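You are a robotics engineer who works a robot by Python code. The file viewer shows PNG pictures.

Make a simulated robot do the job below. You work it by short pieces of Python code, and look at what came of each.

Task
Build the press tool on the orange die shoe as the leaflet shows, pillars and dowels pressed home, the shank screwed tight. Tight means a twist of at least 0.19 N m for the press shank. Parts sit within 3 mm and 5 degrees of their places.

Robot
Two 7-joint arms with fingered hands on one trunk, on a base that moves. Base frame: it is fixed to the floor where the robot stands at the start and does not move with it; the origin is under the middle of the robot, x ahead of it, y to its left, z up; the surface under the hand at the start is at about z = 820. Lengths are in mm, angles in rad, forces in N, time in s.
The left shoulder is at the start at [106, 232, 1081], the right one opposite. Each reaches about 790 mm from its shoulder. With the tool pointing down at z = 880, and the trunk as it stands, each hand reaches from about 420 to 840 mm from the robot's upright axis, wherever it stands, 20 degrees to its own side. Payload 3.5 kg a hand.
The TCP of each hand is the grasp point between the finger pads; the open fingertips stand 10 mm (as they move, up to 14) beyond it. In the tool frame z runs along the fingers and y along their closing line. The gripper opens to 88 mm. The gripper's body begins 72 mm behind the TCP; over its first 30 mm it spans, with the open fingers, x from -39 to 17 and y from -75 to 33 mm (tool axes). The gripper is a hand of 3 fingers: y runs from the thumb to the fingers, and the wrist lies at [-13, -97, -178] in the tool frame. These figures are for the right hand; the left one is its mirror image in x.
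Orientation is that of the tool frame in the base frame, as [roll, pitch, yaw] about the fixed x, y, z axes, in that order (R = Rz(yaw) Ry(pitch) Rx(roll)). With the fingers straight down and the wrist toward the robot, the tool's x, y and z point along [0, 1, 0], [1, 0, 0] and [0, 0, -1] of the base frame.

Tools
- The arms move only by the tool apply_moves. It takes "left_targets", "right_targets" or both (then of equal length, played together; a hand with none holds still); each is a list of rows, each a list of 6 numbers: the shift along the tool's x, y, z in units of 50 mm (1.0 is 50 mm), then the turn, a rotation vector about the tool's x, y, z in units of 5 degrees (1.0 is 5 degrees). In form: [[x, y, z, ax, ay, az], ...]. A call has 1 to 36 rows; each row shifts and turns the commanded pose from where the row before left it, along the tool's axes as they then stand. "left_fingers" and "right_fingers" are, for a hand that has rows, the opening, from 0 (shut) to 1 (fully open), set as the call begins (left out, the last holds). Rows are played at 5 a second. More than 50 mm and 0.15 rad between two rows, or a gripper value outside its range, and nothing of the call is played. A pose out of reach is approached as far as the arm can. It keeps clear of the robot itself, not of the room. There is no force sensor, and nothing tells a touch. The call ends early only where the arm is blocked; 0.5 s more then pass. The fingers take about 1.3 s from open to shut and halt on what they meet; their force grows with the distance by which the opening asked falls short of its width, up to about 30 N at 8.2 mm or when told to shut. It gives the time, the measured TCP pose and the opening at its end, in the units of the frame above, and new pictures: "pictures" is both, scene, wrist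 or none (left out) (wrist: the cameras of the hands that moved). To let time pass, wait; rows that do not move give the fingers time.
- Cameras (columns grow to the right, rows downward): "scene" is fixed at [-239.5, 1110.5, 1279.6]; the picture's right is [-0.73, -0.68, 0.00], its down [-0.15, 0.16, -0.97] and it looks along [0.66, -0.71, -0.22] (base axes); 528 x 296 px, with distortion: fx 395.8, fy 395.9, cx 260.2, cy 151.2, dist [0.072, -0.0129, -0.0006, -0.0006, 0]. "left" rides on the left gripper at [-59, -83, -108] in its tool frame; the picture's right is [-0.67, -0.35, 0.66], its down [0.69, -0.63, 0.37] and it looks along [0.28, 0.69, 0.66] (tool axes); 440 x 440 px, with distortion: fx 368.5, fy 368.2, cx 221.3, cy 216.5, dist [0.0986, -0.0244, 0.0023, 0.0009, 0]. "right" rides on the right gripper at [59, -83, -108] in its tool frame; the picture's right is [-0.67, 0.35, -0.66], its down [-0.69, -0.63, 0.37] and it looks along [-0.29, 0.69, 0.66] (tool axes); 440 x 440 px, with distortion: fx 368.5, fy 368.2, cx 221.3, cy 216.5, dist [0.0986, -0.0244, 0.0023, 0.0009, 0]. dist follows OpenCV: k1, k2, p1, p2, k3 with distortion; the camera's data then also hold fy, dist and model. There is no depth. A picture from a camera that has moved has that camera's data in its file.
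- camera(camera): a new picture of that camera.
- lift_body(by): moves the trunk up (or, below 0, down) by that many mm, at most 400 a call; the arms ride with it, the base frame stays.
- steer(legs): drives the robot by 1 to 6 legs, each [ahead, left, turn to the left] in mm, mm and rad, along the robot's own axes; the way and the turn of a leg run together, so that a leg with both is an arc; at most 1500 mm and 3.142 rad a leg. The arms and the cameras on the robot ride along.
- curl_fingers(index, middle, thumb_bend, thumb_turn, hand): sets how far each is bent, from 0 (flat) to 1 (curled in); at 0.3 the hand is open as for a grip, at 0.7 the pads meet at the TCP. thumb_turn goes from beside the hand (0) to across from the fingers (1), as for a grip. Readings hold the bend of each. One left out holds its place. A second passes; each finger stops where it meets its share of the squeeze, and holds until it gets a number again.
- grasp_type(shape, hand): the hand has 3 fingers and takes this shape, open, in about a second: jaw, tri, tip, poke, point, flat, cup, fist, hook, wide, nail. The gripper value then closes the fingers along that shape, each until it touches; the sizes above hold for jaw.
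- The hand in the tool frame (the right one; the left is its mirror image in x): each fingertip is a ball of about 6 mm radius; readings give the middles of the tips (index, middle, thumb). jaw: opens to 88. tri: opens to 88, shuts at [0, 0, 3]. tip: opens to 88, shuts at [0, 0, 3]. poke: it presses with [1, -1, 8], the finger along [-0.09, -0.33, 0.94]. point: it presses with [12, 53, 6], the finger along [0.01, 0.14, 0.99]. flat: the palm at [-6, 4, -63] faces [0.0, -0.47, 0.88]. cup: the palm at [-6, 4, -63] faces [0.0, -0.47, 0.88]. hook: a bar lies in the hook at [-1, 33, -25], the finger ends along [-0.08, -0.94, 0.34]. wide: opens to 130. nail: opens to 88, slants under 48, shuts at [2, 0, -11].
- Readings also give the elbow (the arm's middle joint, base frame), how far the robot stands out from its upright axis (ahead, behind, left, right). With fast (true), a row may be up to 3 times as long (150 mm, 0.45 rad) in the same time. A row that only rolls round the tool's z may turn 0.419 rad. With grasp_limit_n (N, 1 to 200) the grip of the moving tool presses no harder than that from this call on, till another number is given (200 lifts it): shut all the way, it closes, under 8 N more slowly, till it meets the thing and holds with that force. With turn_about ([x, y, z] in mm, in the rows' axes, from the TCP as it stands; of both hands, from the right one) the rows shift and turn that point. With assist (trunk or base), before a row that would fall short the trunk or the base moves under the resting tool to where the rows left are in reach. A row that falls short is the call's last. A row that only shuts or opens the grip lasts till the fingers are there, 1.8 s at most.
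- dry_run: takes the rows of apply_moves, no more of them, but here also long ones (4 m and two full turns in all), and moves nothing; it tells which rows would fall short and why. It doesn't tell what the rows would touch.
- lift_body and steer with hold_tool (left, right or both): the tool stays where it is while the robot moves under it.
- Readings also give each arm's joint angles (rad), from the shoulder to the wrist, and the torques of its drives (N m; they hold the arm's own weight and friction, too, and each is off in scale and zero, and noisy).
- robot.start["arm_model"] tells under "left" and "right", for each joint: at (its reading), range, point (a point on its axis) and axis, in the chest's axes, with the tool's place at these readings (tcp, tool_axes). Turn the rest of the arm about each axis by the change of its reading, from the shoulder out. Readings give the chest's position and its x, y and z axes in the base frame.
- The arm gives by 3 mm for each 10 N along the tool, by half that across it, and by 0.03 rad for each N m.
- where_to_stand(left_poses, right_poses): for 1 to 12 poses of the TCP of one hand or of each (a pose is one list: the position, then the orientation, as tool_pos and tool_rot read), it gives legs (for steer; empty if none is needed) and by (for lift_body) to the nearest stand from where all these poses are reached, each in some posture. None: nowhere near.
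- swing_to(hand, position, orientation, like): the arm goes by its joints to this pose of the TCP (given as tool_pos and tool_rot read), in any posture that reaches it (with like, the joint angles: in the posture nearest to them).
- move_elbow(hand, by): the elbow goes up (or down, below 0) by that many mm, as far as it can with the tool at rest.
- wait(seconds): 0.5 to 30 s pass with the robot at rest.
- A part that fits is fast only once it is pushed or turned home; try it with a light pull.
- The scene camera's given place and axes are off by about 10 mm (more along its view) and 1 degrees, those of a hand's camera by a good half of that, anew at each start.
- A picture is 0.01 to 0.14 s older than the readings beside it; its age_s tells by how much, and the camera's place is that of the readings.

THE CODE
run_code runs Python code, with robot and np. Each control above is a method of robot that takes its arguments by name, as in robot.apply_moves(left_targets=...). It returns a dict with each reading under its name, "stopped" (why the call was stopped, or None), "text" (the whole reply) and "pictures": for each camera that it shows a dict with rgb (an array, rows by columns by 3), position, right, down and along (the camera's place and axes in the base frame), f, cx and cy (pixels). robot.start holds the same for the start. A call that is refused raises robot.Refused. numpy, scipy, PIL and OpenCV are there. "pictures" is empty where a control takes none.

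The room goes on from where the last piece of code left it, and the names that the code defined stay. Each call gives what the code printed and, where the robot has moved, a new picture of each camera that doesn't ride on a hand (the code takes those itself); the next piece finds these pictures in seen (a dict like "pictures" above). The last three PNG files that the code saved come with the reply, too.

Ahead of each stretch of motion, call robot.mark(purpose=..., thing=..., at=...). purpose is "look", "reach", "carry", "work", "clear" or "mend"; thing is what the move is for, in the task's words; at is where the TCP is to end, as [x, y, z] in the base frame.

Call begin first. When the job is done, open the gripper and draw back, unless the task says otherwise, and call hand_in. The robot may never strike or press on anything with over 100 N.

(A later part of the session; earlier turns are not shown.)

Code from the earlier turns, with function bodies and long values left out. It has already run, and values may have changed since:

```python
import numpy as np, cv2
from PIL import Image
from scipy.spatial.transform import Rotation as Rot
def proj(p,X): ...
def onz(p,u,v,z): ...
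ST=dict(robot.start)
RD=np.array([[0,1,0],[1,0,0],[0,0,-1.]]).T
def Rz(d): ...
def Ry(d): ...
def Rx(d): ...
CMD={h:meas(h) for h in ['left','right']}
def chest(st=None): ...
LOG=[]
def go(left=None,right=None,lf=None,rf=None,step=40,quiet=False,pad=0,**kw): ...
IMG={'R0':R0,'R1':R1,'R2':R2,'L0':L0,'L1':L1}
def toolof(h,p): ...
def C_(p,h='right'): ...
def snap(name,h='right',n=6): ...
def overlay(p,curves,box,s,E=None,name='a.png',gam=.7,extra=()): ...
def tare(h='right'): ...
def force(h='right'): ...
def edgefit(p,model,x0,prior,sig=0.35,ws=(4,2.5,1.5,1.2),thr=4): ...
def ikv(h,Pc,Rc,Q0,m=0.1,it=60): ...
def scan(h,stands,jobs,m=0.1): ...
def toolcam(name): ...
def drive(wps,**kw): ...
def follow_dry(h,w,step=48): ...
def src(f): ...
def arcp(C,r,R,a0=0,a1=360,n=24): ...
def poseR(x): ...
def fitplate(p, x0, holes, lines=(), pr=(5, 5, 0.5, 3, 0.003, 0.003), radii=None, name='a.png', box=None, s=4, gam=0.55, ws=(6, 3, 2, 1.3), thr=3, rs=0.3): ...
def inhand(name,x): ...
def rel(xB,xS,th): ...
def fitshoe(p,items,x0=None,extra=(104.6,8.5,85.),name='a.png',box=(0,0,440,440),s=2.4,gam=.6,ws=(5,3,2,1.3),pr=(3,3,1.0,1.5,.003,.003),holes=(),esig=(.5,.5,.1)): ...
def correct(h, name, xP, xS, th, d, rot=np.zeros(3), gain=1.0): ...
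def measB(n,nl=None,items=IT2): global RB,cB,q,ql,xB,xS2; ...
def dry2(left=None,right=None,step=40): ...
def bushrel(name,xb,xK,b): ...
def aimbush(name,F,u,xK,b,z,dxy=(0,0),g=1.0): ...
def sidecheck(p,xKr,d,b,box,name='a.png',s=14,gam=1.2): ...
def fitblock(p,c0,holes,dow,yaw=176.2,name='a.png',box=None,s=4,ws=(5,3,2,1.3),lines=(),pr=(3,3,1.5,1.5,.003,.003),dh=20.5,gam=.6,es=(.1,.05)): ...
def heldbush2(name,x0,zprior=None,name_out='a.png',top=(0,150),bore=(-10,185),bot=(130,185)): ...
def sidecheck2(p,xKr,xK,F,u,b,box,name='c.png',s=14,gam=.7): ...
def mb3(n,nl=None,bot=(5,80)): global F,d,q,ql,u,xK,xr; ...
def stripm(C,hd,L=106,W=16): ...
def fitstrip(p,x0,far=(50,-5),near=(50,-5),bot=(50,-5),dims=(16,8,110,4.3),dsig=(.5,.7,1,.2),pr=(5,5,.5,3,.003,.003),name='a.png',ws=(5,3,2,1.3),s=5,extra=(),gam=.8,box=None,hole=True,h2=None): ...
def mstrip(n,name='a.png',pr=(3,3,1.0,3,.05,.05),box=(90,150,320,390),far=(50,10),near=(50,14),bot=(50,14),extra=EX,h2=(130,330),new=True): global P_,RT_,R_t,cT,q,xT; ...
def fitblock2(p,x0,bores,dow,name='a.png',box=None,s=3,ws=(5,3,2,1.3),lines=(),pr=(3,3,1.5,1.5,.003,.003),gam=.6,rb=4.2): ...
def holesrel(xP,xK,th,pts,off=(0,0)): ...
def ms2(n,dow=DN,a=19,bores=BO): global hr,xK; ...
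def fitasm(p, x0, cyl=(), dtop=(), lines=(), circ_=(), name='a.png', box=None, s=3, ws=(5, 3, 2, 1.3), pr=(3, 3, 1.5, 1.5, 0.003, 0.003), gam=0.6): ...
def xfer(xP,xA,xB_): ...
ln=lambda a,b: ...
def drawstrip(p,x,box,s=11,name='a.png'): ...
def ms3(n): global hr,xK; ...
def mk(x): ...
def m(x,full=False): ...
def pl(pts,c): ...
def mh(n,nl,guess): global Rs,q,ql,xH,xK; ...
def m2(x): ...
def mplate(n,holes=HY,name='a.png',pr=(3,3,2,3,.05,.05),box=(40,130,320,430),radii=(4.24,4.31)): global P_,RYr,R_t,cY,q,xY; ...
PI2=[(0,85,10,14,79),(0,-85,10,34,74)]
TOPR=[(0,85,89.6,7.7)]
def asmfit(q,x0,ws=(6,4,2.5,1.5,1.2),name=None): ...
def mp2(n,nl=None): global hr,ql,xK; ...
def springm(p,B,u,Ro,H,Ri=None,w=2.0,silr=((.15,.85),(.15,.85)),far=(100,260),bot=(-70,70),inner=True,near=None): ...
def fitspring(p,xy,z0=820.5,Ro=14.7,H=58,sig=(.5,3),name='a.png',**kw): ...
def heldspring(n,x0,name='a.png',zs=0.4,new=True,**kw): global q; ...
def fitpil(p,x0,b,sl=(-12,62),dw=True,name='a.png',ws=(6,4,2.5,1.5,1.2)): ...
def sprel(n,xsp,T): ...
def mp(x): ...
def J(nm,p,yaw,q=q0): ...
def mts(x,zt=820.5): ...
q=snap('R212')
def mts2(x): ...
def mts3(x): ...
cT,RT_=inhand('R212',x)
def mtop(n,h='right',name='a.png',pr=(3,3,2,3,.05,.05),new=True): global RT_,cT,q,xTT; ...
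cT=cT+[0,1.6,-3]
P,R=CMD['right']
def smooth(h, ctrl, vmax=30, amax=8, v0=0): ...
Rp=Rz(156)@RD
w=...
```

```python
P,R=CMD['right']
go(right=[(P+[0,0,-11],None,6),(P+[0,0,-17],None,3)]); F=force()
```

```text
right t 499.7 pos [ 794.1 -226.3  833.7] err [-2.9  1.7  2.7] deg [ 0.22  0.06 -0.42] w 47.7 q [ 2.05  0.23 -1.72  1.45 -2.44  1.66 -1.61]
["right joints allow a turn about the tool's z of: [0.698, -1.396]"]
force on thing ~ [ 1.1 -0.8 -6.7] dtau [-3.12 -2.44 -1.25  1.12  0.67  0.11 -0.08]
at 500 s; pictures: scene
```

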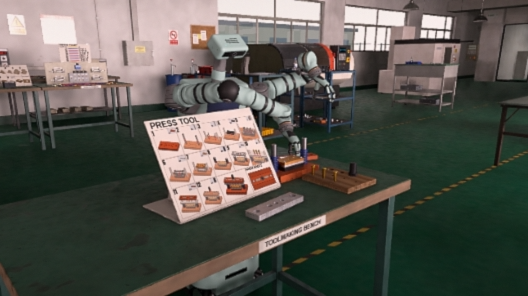

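```python
robot.mark(purpose="clear",thing="top shoe",at=[850,-20,1050])
P,R=CMD['right']
go(right=[(P+[0,0,-1.5],None)],quiet=True)
go(right=[(P+[0,0,-1.5],None)],rf=0.85,quiet=True)
go(right=[(P+[0,0,60],None,30)],quiet=True)
q=snap('R216'); Image.fromarray(IMG['R216']['rgb']).resize((880,880)).save('a.png')
w=smooth('right',[((815,-170,990),Rz(160)@RD),((850,-20,1050),Rz(168)@RD)],vmax=45,amax=20)
print(follow_dry('right',w))
r=go(right=w); print(r['text'][-400:])
```

```text
["right joints allow a turn about the tool's z of: [0.698, -1.396]"]
["right joints allow a turn about the tool's z of: [0.698, -1.396]"]
["right joints allow a turn about the tool's z of: [0.524, -1.396]"]
R216 tool [ 794.43 -229.52  891.34] err [-2.57 -1.52  0.34] [ 0.27 -0.18 -0.35] tips [[4.9, 43.0, 4.1], [-9.1, 42.6, 3.0], [0.9, -43.3, 2.7]]
(8, 'every row is in reach\nright fingertips at the last pose, as now bent (base frame): [[806.0, -16.0, 1047.0], [809.0, -2.0, 1047.0], [892.0, -30.0, 1049.0]]')
right t 505.6 pos [ 849.8  -20.8 1051.9] err [-0.2 -0.8  1.9] deg [ 0.34  0.2  -0.22] w 74.6 q [ 2.32  1.16 -1.55  2.07 -2.17  1.66 -2.16]
["right joints allow a turn about the tool's z of: [5.76, -0.698]"]
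4, -2.98, -0.21, -0.14, 0.02]
right_elbow: [1083.6, 227.9, 1245.7]
right joints allow a turn about the tool's z of: [5.76, -0.698]
trunk travel left (down, up): [-149.0, 305.0]
robot x, y, heading: [1329.1, -201.9, 2.992]
stands out: [565.0, 260.0, 587.0, 453.0]
chest position: [1284.3, -196.5, 1066.3]
chest axes: [[-0.9584, 0.1452, -0.2459], [-0.1496, -0.9887, -0.0006], [-0.2432, 0.0362, 0.9693]]
at 506 s; pictures: scene, a.png
```

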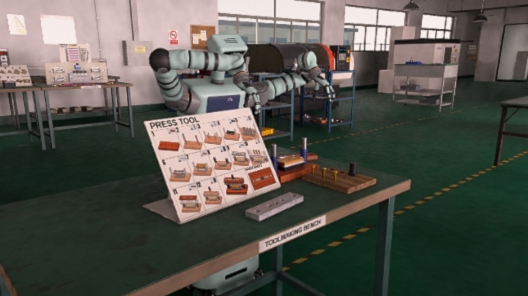

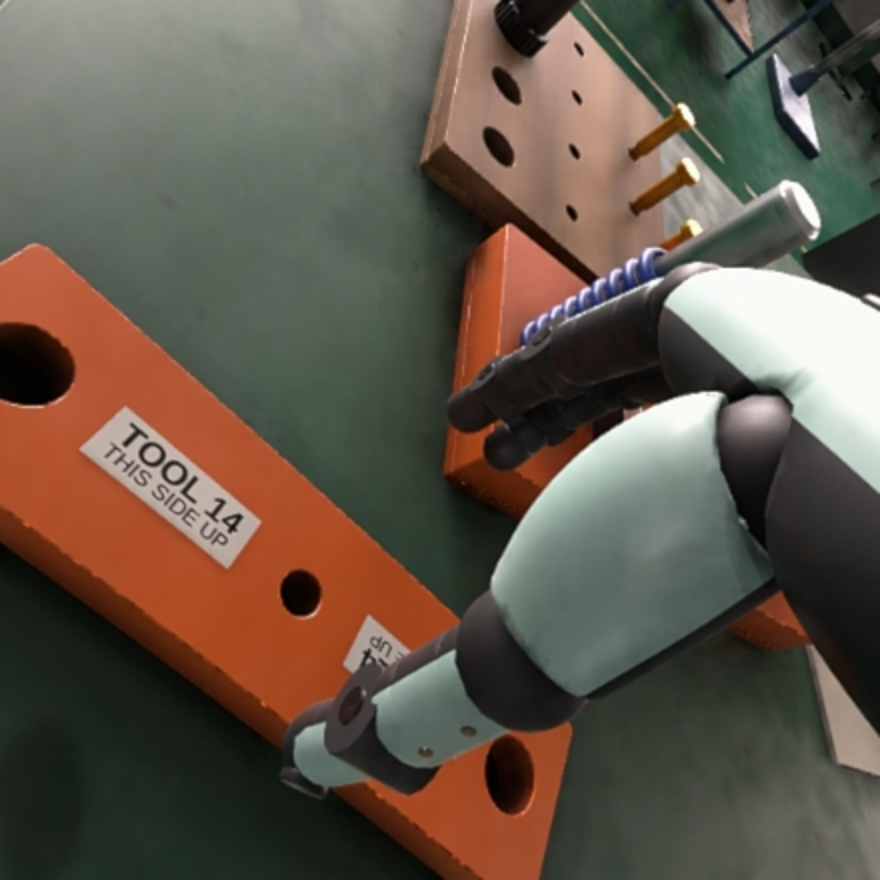

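```python
import re
prev=None
for i,t in enumerate(LOG):
    m=re.search(r'robot x, y, heading: (\[.*?\])',t); s=re.search(r'stands out: (\[.*?\])',t)
    if m:
        b=np.array(eval(m.group(1)))
        if prev is not None and np.abs(b-prev[0])[:2].max()>20: print(i,prev[0],prev[1],'->',b,s.group(1))
        prev=(b,s.group(1))
print(ST['left_elbow'],ST['right_elbow'])
qq=C_(IMG['R216'],'right')
x=fitplate(qq,np.r_[791,-224,836.2,156,0,0],[(0,0,0),(0,-85,1),(0,85,1)],lines=[((27.61,80,0),(27.61,20,0)),((-27.61,75,0),(-27.61,15,0))],radii=[6.24,10.21],pr=(5,5,2,3,.003,.003),ws=(8,4,2,1.3),name=None,rs=.05); xTop=x.copy()
```

```text
110 [ 4.9  0.4 -0. ] [595.0, 234.0, 546.0, 515.0] -> [1329.1  -201.9     2.99] [579.0, 260.0, 548.0, 299.0]
[1076.7, -688.6, 1155.5] [1083.6, 227.9, 1245.7]
plate [ 791.09 -226.17  836.2 ] yaw 156.28 tilt [0.02 0.37] r [ 6.16 10.23] sd [0.07 0.06 0.13 0.06] [0.11 0.12] e 0.15
at 506 s; pictures: none, as the robot has not moved
```

```python
robot.mark(purpose="reach",thing="punch plate",at=[487,253,832])
r=drive([(1365,-400,171),(680,-967,91),(-15,-280,0),(30,0,0)])
print(r['stopped']); print([l for l in r['text'].split('\n') if not l.startswith(('left_','right_'))])
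print(CMD['left'][0],ST['left_tool_pos'],CMD['right'][0],ST['right_tool_pos'])
ql=snap('L80','left'); q=snap('R217')
Image.fromarray(IMG['L80']['rgb']).resize((880,880)).save('a.png'); Image.fromarray(IMG['R217']['rgb']).resize((880,880)).save('b.png')
```

```text
legs [[-65.74, 190.29, -0.01], [23.33, 965.5, -1.4], [3.2, 1088.04, -1.59], [45.0, 280.0, 0.0]] now [59.3 24.5] -2.8 t 519.0
None
['t: 519.0', 'trunk travel left (down, up): [-150.0, 305.0]', 'robot x, y, heading: [59.3, 24.5, -0.049]', 'stands out: [566.0, 243.0, 589.0, 451.0]', 'chest position: [107.5, 21.5, 1066.8]', 'chest axes: [[0.968, -0.0474, -0.2463], [0.0484, 0.9988, -0.0021], [0.2461, -0.0099, 0.9692]]', 'cut short: leg 2, 3']
[ 545.08  330.93 1060.  ] [548.9, 332.0, 1059.1] [ 554.25 -108.37 1050.  ] [557.3, -109.0, 1051.8]
L80 tool [ 547.56  330.43 1058.31] err [ 2.48 -0.51 -1.69] [-0.37  0.18  0.06] tips [[-5.5, 45.5, 4.2], [9.5, 45.2, 4.0], [1.3, -46.4, 1.6]]
R217 tool [ 558.33 -107.99 1051.85] err [4.09 0.38 1.85] [-0.26 -0.04 -0.06] tips [[4.9, 43.0, 4.1], [-9.1, 42.6, 3.0], [0.9, -43.3, 2.7]]
at 519 s; pictures: scene, a.png, b.png
```

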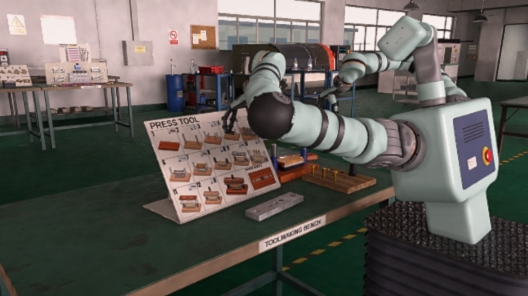

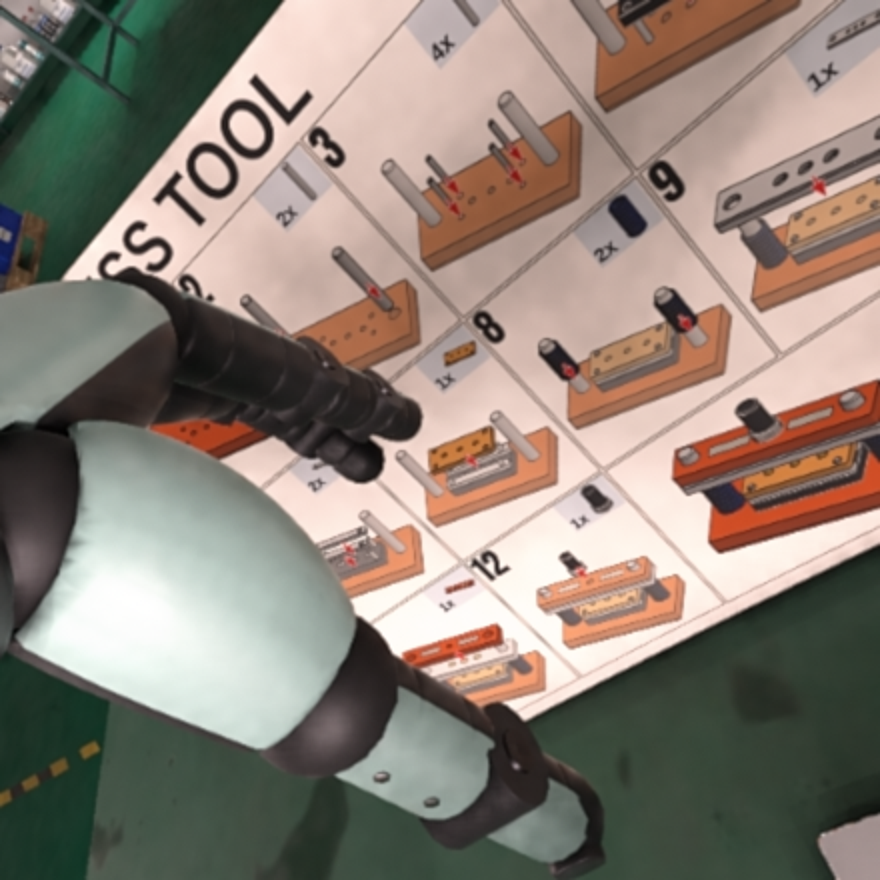

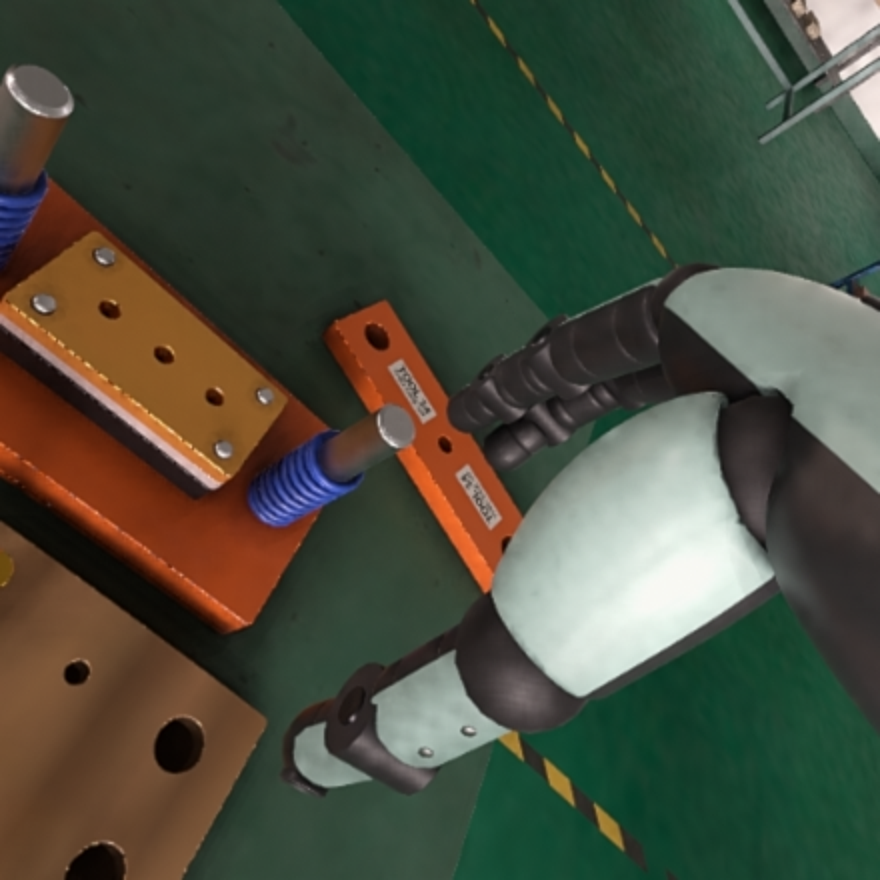

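```python
print(PI2,TOPR)
q=C_(IMG['R217'],'right')
for uv in [(18.5,46),(197.5,213.5)]: print(onz(q,*uv,950.4))
print([onz(q,*uv,878.6).round(1).tolist() for uv in [(55,155),(82,177),(107.5,198)]])
print(onz(q,222.5,222,836.2))
x=fitasm(q,np.r_[678.9,-52.3,860.8,176.1,0,0],cyl=[(0,85,10,50,85),(0,-85,10,50,85)],circ_=[(0,85,89.6,7.7),(0,-85,89.6,7.7),(0,0,17.8,4.3),(0,28,17.8,4.3),(0,-28,17.8,4.3)],ws=(10,6,4,2,1.3),pr=(10,10,3,3,.003,.003),s=4)
```

```text
[(0, 85, 10, 14, 79), (0, -85, 10, 34, 74)] [(0, 85, 89.6, 7.7)]
[683.24  32.15 950.4 ]
[ 671.84 -135.67  950.4 ]
[[682.9, -24.0, 878.6], [681.7, -51.5, 878.6], [680.3, -79.5, 878.6]]
[ 794.3 -225.   836.2]
asm [681.41 -51.38 860.43] yaw 176.26 tilt [ 0.31 -0.1 ] sd [0.14 0.07 0.16 0.13] [0.11 0.09] e 0.28
at 519 s; pictures: a.png
```

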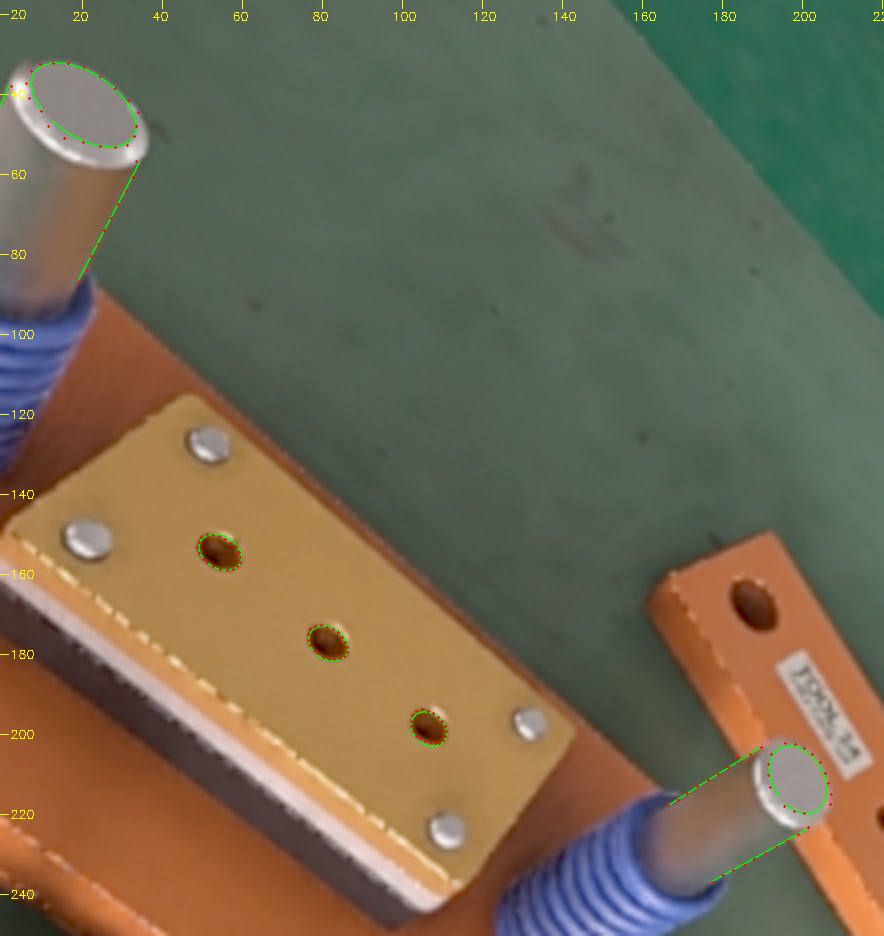

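```python
xA=x.copy()
pR=toolcam('R217'); camt=pR['position']; print(camt)
PRt=np.array([674.5,-136.5,950.4]); PLt=np.array([685.5,33,950.4])
q0=np.array(ST['right_joint angles']); cands=[]
for cam in [(640,-370,1010),(610,-365,1010),(640,-340,1060)]:
  for yaw in range(0,100,15):
    for pitch in (0,-15,-30):
        for roll in (0,15,30,45):
            R=Rz(yaw)@Ry(pitch)@Rx(roll)@RD; P=np.array(cam)-R@camt
            U=proj(pR,(np.array([PRt,PRt-[0,0,45],PRt+[0,0,20],PLt])-P)@R)
            ok=(U>25).all() and (U[:,0]<415).all() and all((v<125 or (u<200 and v<330)) for u,v in U[:3])
            if ok: cands.append((cam,yaw,pitch,roll,P,R,U))
print(len(cands))
cp,cR=chest()
Q,e=ikv('right',np.array([cR.T@(c[4]-cp) for c in cands]),np.array([cR.T@c[5] for c in cands]),np.array([q0]*len(cands)),0.1,it=80)
for c,a,b in zip(cands,Q,e):
    if b<1: print(c[:4],c[4].round(0),c[6].round(0).tolist(),a.round(2))
```

```text
[  57.91  -91.04 -114.35]
25
((610, -365, 1010), 60, -30, 15) [ 704. -256.  947.] [[117.0, 132.0], [83.0, 190.0], [134.0, 105.0], [105.0, 76.0]] [ 1.94  1.   -2.36  0.84 -2.08 -1.53 -1.22]
((610, -365, 1010), 75, -30, 0) [ 701. -249.  956.] [[147.0, 143.0], [99.0, 188.0], [169.0, 121.0], [149.0, 89.0]] [ 2.    1.02 -2.37  0.9  -2.13 -1.51 -1.45]
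((640, -340, 1060), 75, -15, 0) [ 726. -241.  973.] [[123.0, 109.0], [81.0, 154.0], [145.0, 86.0], [166.0, 31.0]] [ 2.06  0.85 -2.47  0.66 -2.25 -1.58 -1.21]
((640, -340, 1060), 90, -30, 0) [ 698. -204. 1006.] [[118.0, 247.0], [68.0, 291.0], [141.0, 226.0], [165.0, 182.0]] [ 1.99  0.82 -2.34  0.56 -1.94 -1.97 -1.14]
at 519 s; pictures: none, as the robot has not moved
```

```python
cands=[]
for az in (45,55,65,75):
 for el in (15,25,35,45):
  cam=PRt-240*np.array([np.cos(np.radians(az))*np.cos(np.radians(el)),np.sin(np.radians(az))*np.cos(np.radians(el)),-np.sin(np.radians(el))])
  for yaw in range(0,70,10):
    for pitch in (0,-15,-30):
        for roll in (-15,0,15,30):
            R=Rz(yaw)@Ry(pitch)@Rx(roll)@RD; P=np.array(cam)-R@camt
            U=proj(pR,(np.array([PRt,PRt-[0,0,45],PRt+[0,0,20],PLt])-P)@R)
            ok=(U[:3]>30).all() and (U[3]>5).all() and (U[:,0]<415).all() and all((v<125 or (u<200 and v<330)) for u,v in U[:3])
            if ok: cands.append(((az,el),yaw,pitch,roll,P,R,U))
print(len(cands))
Q,e=ikv('right',np.array([cR.T@(c[4]-cp) for c in cands]),np.array([cR.T@c[5] for c in cands]),np.array([q0]*len(cands)),0.1,it=80)
for c,a,b in zip(cands,Q,e):
    if b<1 and a[5]>0.2: print(c[:4],c[4].round(0),c[6].round(0).tolist(),a.round(2))
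```

```text
101
at 519 s; pictures: none, as the robot has not moved
```

```python
print(q0)
for c,a,b in zip(cands,Q,e):
    if b<25: print(c[:4],c[4].round(0),c[6].round(0).astype(int).tolist(),a.round(2),round(b,1))
```

```text
[ 2.31  1.16 -1.55  2.06 -2.17  1.66 -2.16]
((45, 15), 50, -30, 0) [ 642. -233.  959.] [[162, 167], [114, 212], [185, 146], [99, 47]] [ 2.32  1.4  -2.46  1.75 -2.26 -0.54 -1.95] 0.0
((45, 15), 60, -30, -15) [ 648. -234.  975.] [[146, 171], [87, 205], [173, 155], [110, 41]] [ 2.38  1.43 -2.46  1.8  -2.22 -0.46 -2.24] 0.0
((45, 25), 50, -30, 0) [ 652. -223.  998.] [[113, 213], [65, 257], [135, 192], [63, 78]] [ 2.4   1.39 -2.43  1.72 -2.42 -0.53 -1.73] 0.0
((45, 25), 60, -30, 0) [ 639. -201.  998.] [[155, 257], [106, 299], [178, 238], [121, 131]] [ 2.38  1.34 -2.43  1.67 -2.42 -0.72 -1.68] 0.0
((45, 35), 60, -15, 0) [ 644. -203. 1001.] [[170, 228], [127, 261], [191, 212], [159, 84]] [ 2.46  1.22 -2.47  1.56 -2.76 -0.77 -1.25] 4.8
((55, 15), 50, -30, 0) [ 673. -259.  959.] [[113, 118], [64, 167], [136, 94], [61, 6]] [ 2.25  1.33 -2.45  1.55 -2.27 -0.69 -1.82] 0.0
((55, 15), 50, -30, 15) [ 653. -235.  949.] [[167, 171], [131, 226], [184, 146], [109, 86]] [ 2.18  1.26 -2.44  1.46 -2.23 -0.98 -1.55] 0.0
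((55, 15), 60, -30, 0) [ 660. -238.  959.] [[162, 167], [114, 212], [185, 146], [125, 70]] [ 2.23  1.29 -2.43  1.51 -2.3  -0.88 -1.75] 0.0
((55, 25), 60, -15, 0) [ 659. -242.  965.] [[184, 143], [140, 182], [206, 123], [168, 21]] [ 2.33  1.23 -2.44  1.47 -2.73 -0.83 -1.33] 0.0
((55, 25), 60, -30, 0) [ 668. -226.  998.] [[113, 213], [65, 257], [135, 192], [92, 100]] [ 2.31  1.28 -2.43  1.48 -2.36 -0.88 -1.62] 0.0
((55, 25), 60, -30, 15) [ 643. -205.  989.] [[181, 260], [144, 310], [198, 236], [146, 159]] [ 2.26  1.19 -2.46  1.4  -2.23 -1.17 -1.4 ] 5.6
((55, 35), 60, -15, 0) [ 671. -225. 1001.] [[135, 187], [94, 223], [155, 169], [134, 52]] [ 2.39  1.18 -2.44  1.41 -2.74 -0.88 -1.22] 0.0
((55, 45), 60, -15, 0) [ 686. -203. 1033.] [[82, 233], [43, 268], [102, 216], [98, 81]] [ 2.42  1.11 -2.42  1.32 -2.72 -0.93 -1.12] 0.0
((65, 15), 50, -30, 15) [ 688. -255.  949.] [[109, 135], [74, 194], [126, 106], [69, 58]] [ 2.08  1.17 -2.41  1.21 -2.18 -1.14 -1.43] 0.0
((65, 15), 60, -15, 15) [ 660. -255.  915.] [[224, 87], [188, 145], [242, 57], [193, 7]] [ 2.11  1.08 -2.47  1.15 -2.4  -1.26 -1.23] 0.0
((65, 15), 60, -30, 0) [ 695. -258.  959.] [[113, 118], [64, 167], [136, 94], [91, 34]] [ 2.15  1.19 -2.42  1.27 -2.23 -1.04 -1.65] 0.0
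((65, 15), 60, -30, 15) [ 670. -237.  949.] [[167, 171], [131, 226], [184, 146], [137, 102]] [ 2.09  1.09 -2.47  1.16 -2.1  -1.35 -1.39] 0.0
((65, 25), 60, -15, 15) [ 666. -243.  954.] [[187, 146], [156, 195], [203, 120], [169, 49]] [ 2.18  1.07 -2.47  1.14 -2.42 -1.28 -1.13] 0.0
((65, 25), 60, -30, 15) [ 676. -224.  989.] [[130, 227], [95, 279], [147, 202], [114, 137]] [ 2.18  1.09 -2.47  1.16 -2.13 -1.34 -1.31] 0.0
((65, 35), 60, -15, 0) [ 700. -242. 1001.] [[92, 146], [52, 188], [111, 126], [104, 19]] [ 2.32  1.09 -2.47  1.2  -2.59 -1.03 -1.23] 0.0
((75, 15), 60, -30, 15) [ 708. -251.  949.] [[109, 135], [74, 194], [126, 106], [100, 77]] [ 1.95  0.97 -2.41  0.81 -2.01 -1.55 -1.21] 0.0
((75, 25), 60, -30, 15) [ 712. -237.  989.] [[74, 195], [39, 252], [90, 168], [78, 114]] [ 2.05  0.96 -2.47  0.83 -2.   -1.55 -1.16] 0.0
at 519 s; pictures: none, as the robot has not moved
```

```python
for P,yaw in [((560,-260,990),30),((575,-265,960),35),((590,-270,950),40),((560,-280,950),30)]:
    R=Rz(yaw)@RD; U=proj(pR,(np.array([PRt,PRt-[0,0,45],PLt,PLt-[0,0,45]])-np.array(P))@R); print(P,yaw,U.round(0).tolist(),follow_dry('right',[(np.array(P,float),R)])[1][:150].split('\n')[0])
ql=C_(IMG['L80'],'left'); print(onz(ql,409,420,836),onz(ql,438,405,836))
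wl=smooth('left',[((505,280,960),Rz(4)@RD),((482,253,897),Rz(0)@RD)],vmax=40,amax=12); print(follow_dry('left',wl))
```

```text
(560, -260, 990) 30 [[213.0, 86.0], [178.0, 119.0], [134.0, -108.0], [109.0, -57.0]] right hand would fall short: row 6 (row 6: joint 7 at its end (1 is at the shoulder); short by 15.0 mm and 0.07 rad; another posture of the arm reache
(575, -265, 960) 35 [[239.0, 65.0], [199.0, 103.0], [168.0, -134.0], [138.0, -78.0]] right hand would fall short: row 6, 7 (row 6: joint 7 at its end (1 is at the shoulder); short by 16.0 mm and 0.07 rad; another posture of the arm rea
(590, -270, 950) 40 [[247.0, 58.0], [205.0, 98.0], [189.0, -134.0], [157.0, -78.0]] right hand would fall short: row 6, 7, 8 (row 6: joint 7 at its end (1 is at the shoulder); short by 7.0 mm and 0.035 rad; another posture of the arm 
(560, -280, 950) 30 [[238.0, 24.0], [198.0, 67.0], [151.0, -189.0], [121.0, -125.0]] right hand would fall short: row 6 (row 6: joint 7 at its end (1 is at the shoulder); short by 18.0 mm and 0.052 rad; another posture of the arm reach
[512.81 353.3  836.  ] [515.63 329.96 836.  ]
(8, 'left hand would fall short: row 6, 7, 8 (row 6: joint 4 at its end (1 is at the shoulder); short by 5.0 mm and 0.0 rad; another posture of the arm reaches the last pose; with assist the robot looks for a place from which the rows are in reach)\nleft fingertips at the last pose, as now bent (base frame): [[531.0, 245.0, 894.0], [530.0, 259.0, 894.0], [439.0, 251.0, 896.0]]')
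at 519 s; pictures: scene
```

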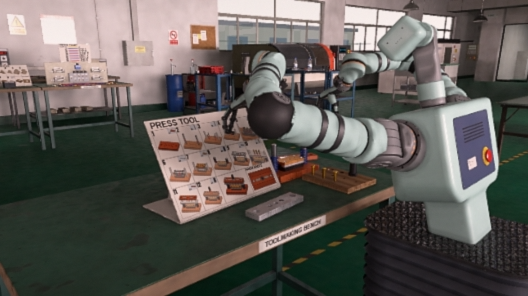

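```python
ql0=np.array(ST['left_joint angles'])
jl=[J('pp',(487,249,832),-3,ql0),J('ppup',(484,249,900),-3,ql0),J('mid',(540,100,975),-3,ql0),J('hi',(679,-52,970),-4,ql0),J('lo',(679,-52,912),-4,ql0),J('shank',(457,-146,870),-20,ql0),J('punch3',(467,-42,870),-10,ql0)]
jr=[J('top',(793,-226,832),-24),J('topup',(780,-210,985),-20),J('asm hi',(679,-52,975),-4),J('punch3',(467,-42,870),0),J('punch3up',(467,-42,940),0),J('shank',(457,-146,870),0),J('shank20',(457,-146,870),20),J('shankup',(457,-146,950),20)]
stands=[(59.3,24.5,-2.8),(59.3,24.5,-2.8,60),(30,24,-2.8),(30,0,0),(15,10,-2),(30,-20,-3),(40,-40,-3),(30,-40,0)]
Ql,el=scan('left',stands,jl,m=0.04); Qr,er=scan('right',stands,jr,m=0.04)
for s,a,b,c,d in zip(stands,Ql,el,Qr,er):
    print(s,'L',[(j[0],round(x,0),round(y[3],2)) for j,x,y in zip(jl,b,a)]); print('      R',[(j[0],round(x,0),round(y[3],2)) for j,x,y in zip(jr,d,c)])
```

```text
(59.3, 24.5, -2.8) L [('pp', np.float64(7.0), np.float64(2.47)), ('ppup', np.float64(16.0), np.float64(2.47)), ('mid', np.float64(0.0), np.float64(2.21)), ('hi', np.float64(0.0), np.float64(1.26)), ('lo', np.float64(0.0), np.float64(1.29)), ('shank', np.float64(0.0), np.float64(1.8)), ('punch3', np.float64(0.0), np.float64(2.12))]
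      R [('top', np.float64(0.0), np.float64(0.9)), ('topup', np.float64(0.0), np.float64(1.0)), ('asm hi', np.float64(0.0), np.float64(1.53)), ('punch3', np.float64(0.0), np.float64(2.38)), ('punch3up', np.float64(0.0), np.float64(2.38)), ('shank', np.float64(19.0), np.float64(2.47)), ('shank20', np.float64(17.0), np.float64(2.47)), ('shankup', np.float64(9.0), np.float64(2.47))]
(59.3, 24.5, -2.8, 60) L [('pp', np.float64(0.0), np.float64(2.44)), ('ppup', np.float64(11.0), np.float64(2.47)), ('mid', np.float64(0.0), np.float64(2.24)), ('hi', np.float64(0.0), np.float64(1.29)), ('lo', np.float64(0.0), np.float64(1.28)), ('shank', np.float64(0.0), np.float64(1.77)), ('punch3', np.float64(0.0), np.float64(2.08))]
      R [('top', np.float64(0.0), np.float64(0.79)), ('topup', np.float64(0.0), np.float64(1.05)), ('asm hi', np.float64(0.0), np.float64(1.56)), ('punch3', np.float64(0.0), np.float64(2.33)), ('punch3up', np.float64(0.0), np.float64(2.39)), ('shank', np.float64(17.0), np.float64(2.47)), ('shank20', np.float64(9.0), np.float64(2.47)), ('shankup', np.float64(16.0), np.float64(2.47))]
(30, 24, -2.8) L [('pp', np.float64(0.0), np.float64(2.43)), ('ppup', np.float64(0.0), np.float64(2.47)), ('mid', np.float64(0.0), np.float64(2.1)), ('hi', np.float64(0.0), np.float64(1.09)), ('lo', np.float64(0.0), np.float64(1.13)), ('shank', np.float64(0.0), np.float64(1.73)), ('punch3', np.float64(0.0), np.float64(2.04))]
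      R [('top', np.float64(2.0), np.float64(0.55)), ('topup', np.float64(0.0), np.float64(0.69)), ('asm hi', np.float64(0.0), np.float64(1.37)), ('punch3', np.float64(0.0), np.float64(2.29)), ('punch3up', np.float64(0.0), np.float64(2.28)), ('shank', np.float64(0.0), np.float64(2.47)), ('shank20', np.float64(0.0), np.float64(2.45)), ('shankup', np.float64(0.0), np.float64(2.44))]
(30, 0, 0) L [('pp', np.float64(0.0), np.float64(2.38)), ('ppup', np.float64(0.0), np.float64(2.42)), ('mid', np.float64(0.0), np.float64(2.09)), ('hi', np.float64(0.0), np.float64(1.09)), ('lo', np.float64(0.0), np.float64(1.13)), ('shank', np.float64(0.0), np.float64(1.78)), ('punch3', np.float64(0.0), np.float64(2.07))]
      R [('top', np.float64(0.0), np.float64(0.68)), ('topup', np.float64(0.0), np.float64(0.82)), ('asm hi', np.float64(0.0), np.float64(1.39)), ('punch3', np.float64(0.0), np.float64(2.28)), ('punch3up', np.float64(0.0), np.float64(2.28)), ('shank', np.float64(0.0), np.float64(2.47)), ('shank20', np.float64(0.0), np.float64(2.47)), ('shankup', np.float64(0.0), np.float64(2.47))]
(15, 10, -2) L [('pp', np.float64(0.0), np.float64(2.36)), ('ppup', np.float64(0.0), np.float64(2.39)), ('mid', np.float64(0.0), np.float64(2.05)), ('hi', np.float64(0.0), np.float64(1.02)), ('lo', np.float64(0.0), np.float64(1.06)), ('shank', np.float64(0.0), np.float64(1.73)), ('punch3', np.float64(0.0), np.float64(2.03))]
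      R [('top', np.float64(13.0), np.float64(0.55)), ('topup', np.float64(3.0), np.float64(0.55)), ('asm hi', np.float64(0.0), np.float64(1.27)), ('punch3', np.float64(0.0), np.float64(2.22)), ('punch3up', np.float64(0.0), np.float64(2.22)), ('shank', np.float64(0.0), np.float64(2.42)), ('shank20', np.float64(0.0), np.float64(2.41)), ('shankup', np.float64(0.0), np.float64(2.39))]
(30, -20, -3) L [('pp', np.float64(0.0), np.float64(2.41)), ('ppup', np.float64(0.0), np.float64(2.44)), ('mid', np.float64(0.0), np.float64(2.17)), ('hi', np.float64(0.0), np.float64(1.26)), ('lo', np.float64(0.0), np.float64(1.29)), ('shank', np.float64(0.0), np.float64(1.9)), ('punch3', np.float64(0.0), np.float64(2.18))]
      R [('top', np.float64(5.0), np.float64(0.55)), ('topup', np.float64(0.0), np.float64(0.63)), ('asm hi', np.float64(0.0), np.float64(1.26)), ('punch3', np.float64(0.0), np.float64(2.18)), ('punch3up', np.float64(0.0), np.float64(2.18)), ('shank', np.float64(0.0), np.float64(2.42)), ('shank20', np.float64(0.0), np.float64(2.42)), ('shankup', np.float64(0.0), np.float64(2.41))]
(40, -40, -3) L [('pp', np.float64(0.0), np.float64(2.43)), ('ppup', np.float64(0.0), np.float64(2.46)), ('mid', np.float64(0.0), np.float64(2.22)), ('hi', np.float64(0.0), np.float64(1.37)), ('lo', np.float64(0.0), np.float64(1.4)), ('shank', np.float64(0.0), np.float64(2.01)), ('punch3', np.float64(0.0), np.float64(2.27))]
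      R [('top', np.float64(0.0), np.float64(0.58)), ('topup', np.float64(0.0), np.float64(0.74)), ('asm hi', np.float64(0.0), np.float64(1.27)), ('punch3', np.float64(0.0), np.float64(2.16)), ('punch3up', np.float64(0.0), np.float64(2.16)), ('shank', np.float64(0.0), np.float64(2.43)), ('shank20', np.float64(0.0), np.float64(2.44)), ('shankup', np.float64(0.0), np.float64(2.43))]
(30, -40, 0) L [('pp', np.float64(0.0), np.float64(2.35)), ('ppup', np.float64(0.0), np.float64(2.38)), ('mid', np.float64(0.0), np.float64(2.13)), ('hi', np.float64(0.0), np.float64(1.23)), ('lo', np.float64(0.0), np.float64(1.26)), ('shank', np.float64(0.0), np.float64(1.92)), ('punch3', np.float64(0.0), np.float64(2.19))]
      R [('top', np.float64(0.0), np.float64(0.63)), ('topup', np.float64(0.0), np.float64(0.77)), ('asm hi', np.float64(0.0), np.float64(1.3)), ('punch3', np.float64(0.0), np.float64(2.18)), ('punch3up', np.float64(0.0), np.float64(2.18)), ('shank', np.float64(0.0), np.float64(2.44)), ('shank20', np.float64(0.0), np.float64(2.45)), ('shankup', np.float64(0.0), np.float64(2.44))]
at 519 s; pictures: none, as the robot has not moved
```

```python
robot.mark(purpose="reach",thing="punch plate",at=[487,250,832])
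r=drive([(33,-25,0)])
print(CMD['left'][0],ST['left_tool_pos'],CMD['right'][0],ST['right_tool_pos'])
wl=smooth('left',[((500,270,960),Rz(4)@RD),((484,250,897),Rz(0)@RD)],vmax=40,amax=12); print(follow_dry('left',wl))
for P,yaw in [((540,-260,1020),15),((560,-265,1030),10),((530,-250,1010),20)]:
    R=Rz(yaw)@RD; U=proj(pR,(np.array([PRt,PRt-[0,0,45],PLt,PLt-[0,0,45]])-np.array(P))@R); print(P,yaw,U.round(0).tolist(),follow_dry('right',[(np.array(P,float),R)])[1][:150].split('\n')[0])
```

```text
legs [[-25.08, -50.13, 0.05]] now [ 30.4 -27.5] -0.1 t 520.6
[ 500.92  301.89 1060.  ] [505.7, 302.2, 1058.9] [ 531.15 -136.47 1050.  ] [535.7, -138.5, 1050.8]
(7, 'every row is in reach\nleft fingertips at the last pose, as now bent (base frame): [[534.0, 244.0, 894.0], [533.0, 258.0, 894.0], [442.0, 250.0, 896.0]]')
(540, -260, 1020) 15 [[158.0, 73.0], [130.0, 106.0], [28.0, -142.0], [11.0, -84.0]] every row is in reach
(560, -265, 1030) 10 [[111.0, 70.0], [85.0, 105.0], [-58.0, -170.0], [-68.0, -103.0]] every row is in reach
(530, -250, 1010) 20 [[197.0, 87.0], [166.0, 118.0], [92.0, -111.0], [70.0, -60.0]] every row is in reach
at 521 s; pictures: scene
```

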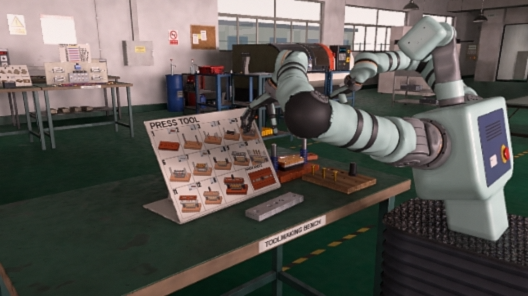

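```python
wr=smooth('right',[((552,-245,1010),Rz(20)@RD)],vmax=35,amax=12)
print(dry2(wl,wr)[1][:60])
go(left=wl,right=wr,lf=0.85)
ql=snap('L81','left'); q=snap('R218')
Image.fromarray(IMG['L81']['rgb']).resize((880,880)).save('a.png'); Image.fromarray(IMG['R218']['rgb']).resize((880,880)).save('b.png')
```

```text
every row is in reach
left fingertips at the last pose, as n
left t 522.9 pos [489.3 249.1 898.6] err [ 5.3 -0.9  1.6] deg [-0.23  0.03  0.07] w 76.9 q [ 1.04  1.69 -0.76  2.42  1.45 -1.37  1.6 ]
right t 522.9 pos [ 557.3 -246.8 1011.5] err [ 5.3 -1.8  1.5] deg [ 0.02 -0.39 -0.22] w 74.6 q [ 2.06  1.55 -1.52  2.09 -1.93  1.2  -2.75]
["left joints allow a turn about the tool's z of: [2.094, -0.873]", "right joints allow a turn about the tool's z of: [6.283, -0.175]"]
L81 tool [488.77 249.99 897.58] err [ 4.77 -0.01  0.58] [-0.12  0.27  0.02] tips [[-4.4, 43.2, 3.4], [8.7, 42.2, 3.0], [-0.4, -44.1, 3.0]]
R218 tool [ 556.69 -245.57 1011.81] err [ 4.69 -0.57  1.81] [-0.04 -0.34 -0.15] tips [[4.9, 43.0, 4.1], [-9.1, 42.6, 3.0], [0.9, -43.3, 2.7]]
at 523 s; pictures: scene, a.png, b.png
```

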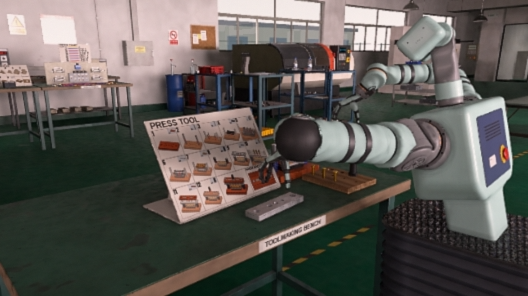

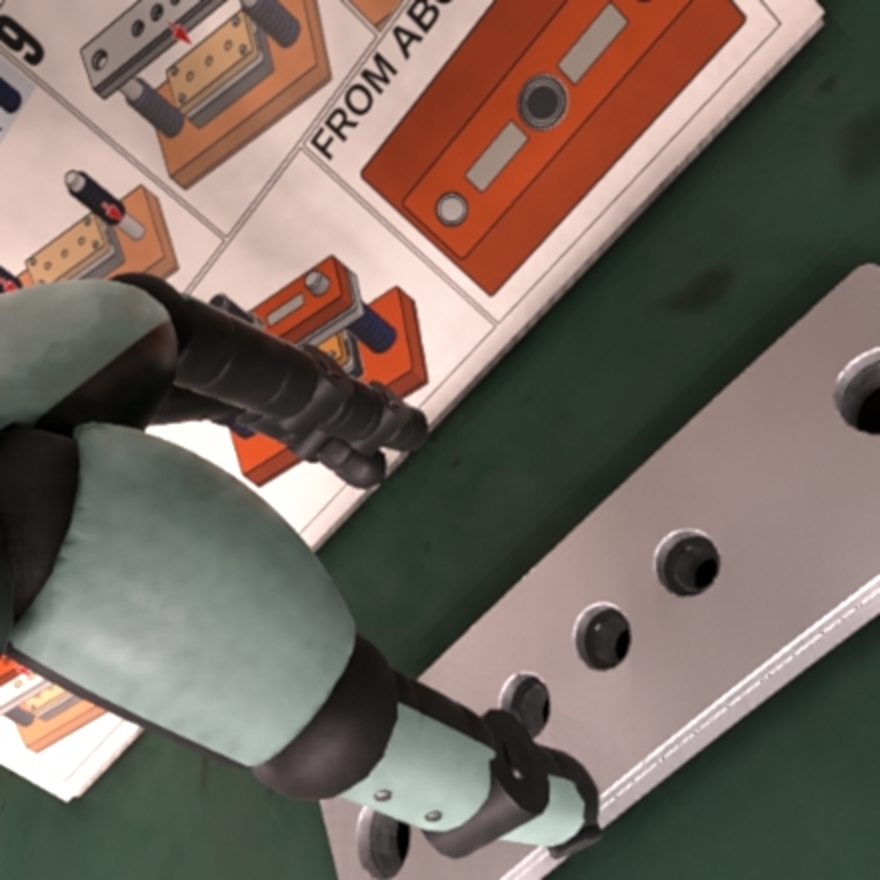

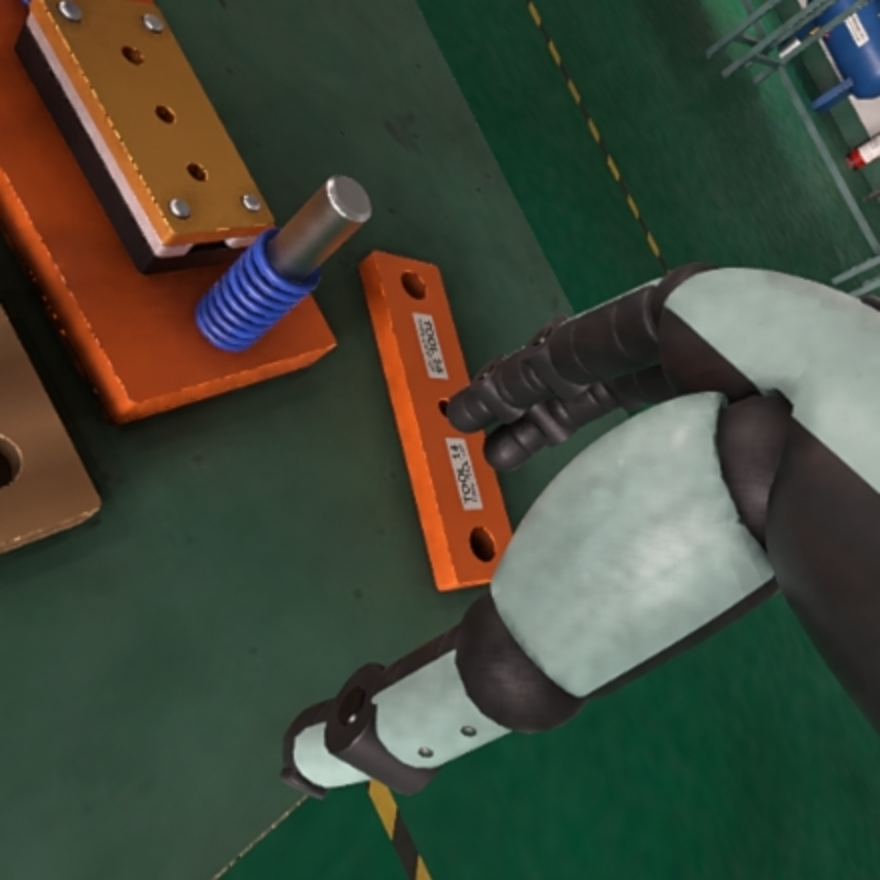

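```python
c=onz(ql,301.5,318,836.5); h=onz(ql,343.5,281,836.5); print(c,h,np.linalg.norm(c-h),np.degrees(np.arctan2(*(c-h)[1::-1]))-90, onz(ql,191,421,836.5))
def mpp(x):
    R=poseR(x); C=x[:3]; W,rc,rp,th,L=x[6:11]
    ln=lambda a,b:C+np.linspace(np.array(a,float),np.array(b,float),14)@R.T
    return [arcp(C,rc,R,0,345),arcp(C+R@[0,-28,0],rc,R,0,345),arcp(C+R@[0,28,0],rc,R,-100,50,10),arcp(C+R@[0,-85,0],rp,R,0,170),arcp(C+R@[0,85,0],rp,R,30,230),ln((W,-95,0),(W,35,0)),ln((-W,-50,0),(-W,20,0)),ln((-W-.5,-45,-th),(-W-.5,25,-th)),ln((20,L,0),(-5,L,0))]
x0=np.r_[c,np.degrees(np.arctan2(*(c-h)[1::-1]))-90,0,0,27,7.8,10.25,16,105]
x,sd,E,e=edgefit(ql,mpp,x0,lambda x:(x-x0)/np.array([9,9,9,3,.003,.003,3,1,.5,5,5]),ws=(7,4,2.5,1.5),thr=3); print(x,sd.round(2),e)
overlay(ql,mpp(x),(140,120,440,440),3.2,E,name='a.png',gam=.8); xPP=x.copy()
```

```text
[488.77 250.35 836.5 ] [489.66 222.43 836.5 ] 27.935493164214936 1.8226963852079336 [485.14 336.67 836.5 ]
[489.03 250.77 836.62   1.65  -0.    -0.    27.45   7.72  10.1   16.25 104.85] [0.09 0.06 0.18 0.08 0.   0.   0.06 0.03 0.07 0.24 0.16] 0.19416587958897213
at 523 s; pictures: a.png
```

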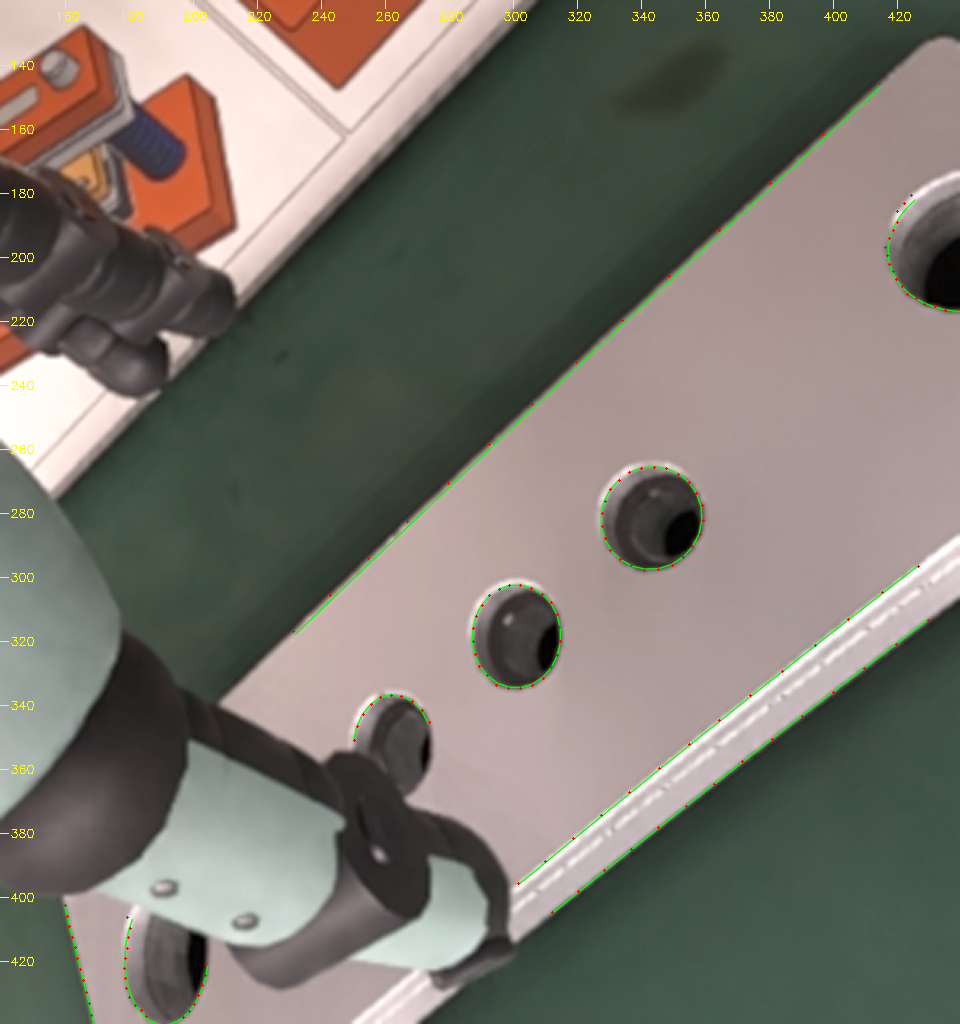

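```python
RP=Rz(1.6)@RD
tg=np.r_[xPP[:2],831.8]-RP@[1.0,1.0,0]-np.array([4.8,-0.3,1.3])
w=[(tg+[0,0,35],RP,35),(tg+[0,0,10],None,25),(tg+[0,0,0.8],None,7)]
print(follow_dry('left',w)[1][:50])
go(left=w)
ql=snap('L82','left')
def mpp2(x):
    R=poseR(x); C=x[:3]; W,rc,rp,th=x[6:10]
    ln=lambda a,b:C+np.linspace(np.array(a,float),np.array(b,float),14)@R.T
    return [arcp(C,rc,R,0,345),arcp(C+R@[0,-28,0],rc,R,0,345),arcp(C+R@[0,-85,0],rp,R,0,345),ln((W,-95,0),(W,-20,0)),ln((-W,-75,0),(-W,-15,0)),ln((-W-.5,-70,-th),(-W-.5,-15,-th))]
x0=xPP[:10].copy()
x,sd,E,e=edgefit(ql,mpp2,x0,lambda x:(x-x0)/np.array([9,9,9,3,.003,.003,1,.5,.5,2]),ws=(7,4,2.5,1.5),thr=3); print(x,sd.round(2),e)
overlay(ql,mpp2(x),(100,60,440,440),2.7,E,name='a.png',gam=.8); xP2=x.copy(); cP,RP_=inhand('L82',x)
```

```text
every row is in reach
left fingertips at the last 
left t 524.1 pos [488.2 248.5 832.3] err [ 4.94 -1.54  1.  ] deg [-0.23  0.2  -0.16] w 76.9 q [ 0.9   1.58 -0.84  2.4   1.19 -1.35  1.7 ]
["left joints allow a turn about the tool's z of: [2.793, -0.873]"]
L82 tool [488.05 248.7  832.79] err [ 4.79 -1.34  1.49] [-0.13  0.26 -0.11] tips [[-4.4, 43.2, 3.4], [8.7, 42.2, 3.0], [-0.4, -44.1, 3.0]]
[489.24 249.96 837.22   1.53  -0.    -0.01  27.58   8.13  10.43  16.23] [0.09 0.04 0.1  0.1  0.   0.   0.07 0.03 0.04 0.14] 0.16584020670580707
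in tool [ 1.21  1.2  -4.44] rel [-0.67  0.07 -0.03]
at 524 s; pictures: scene, a.png
```

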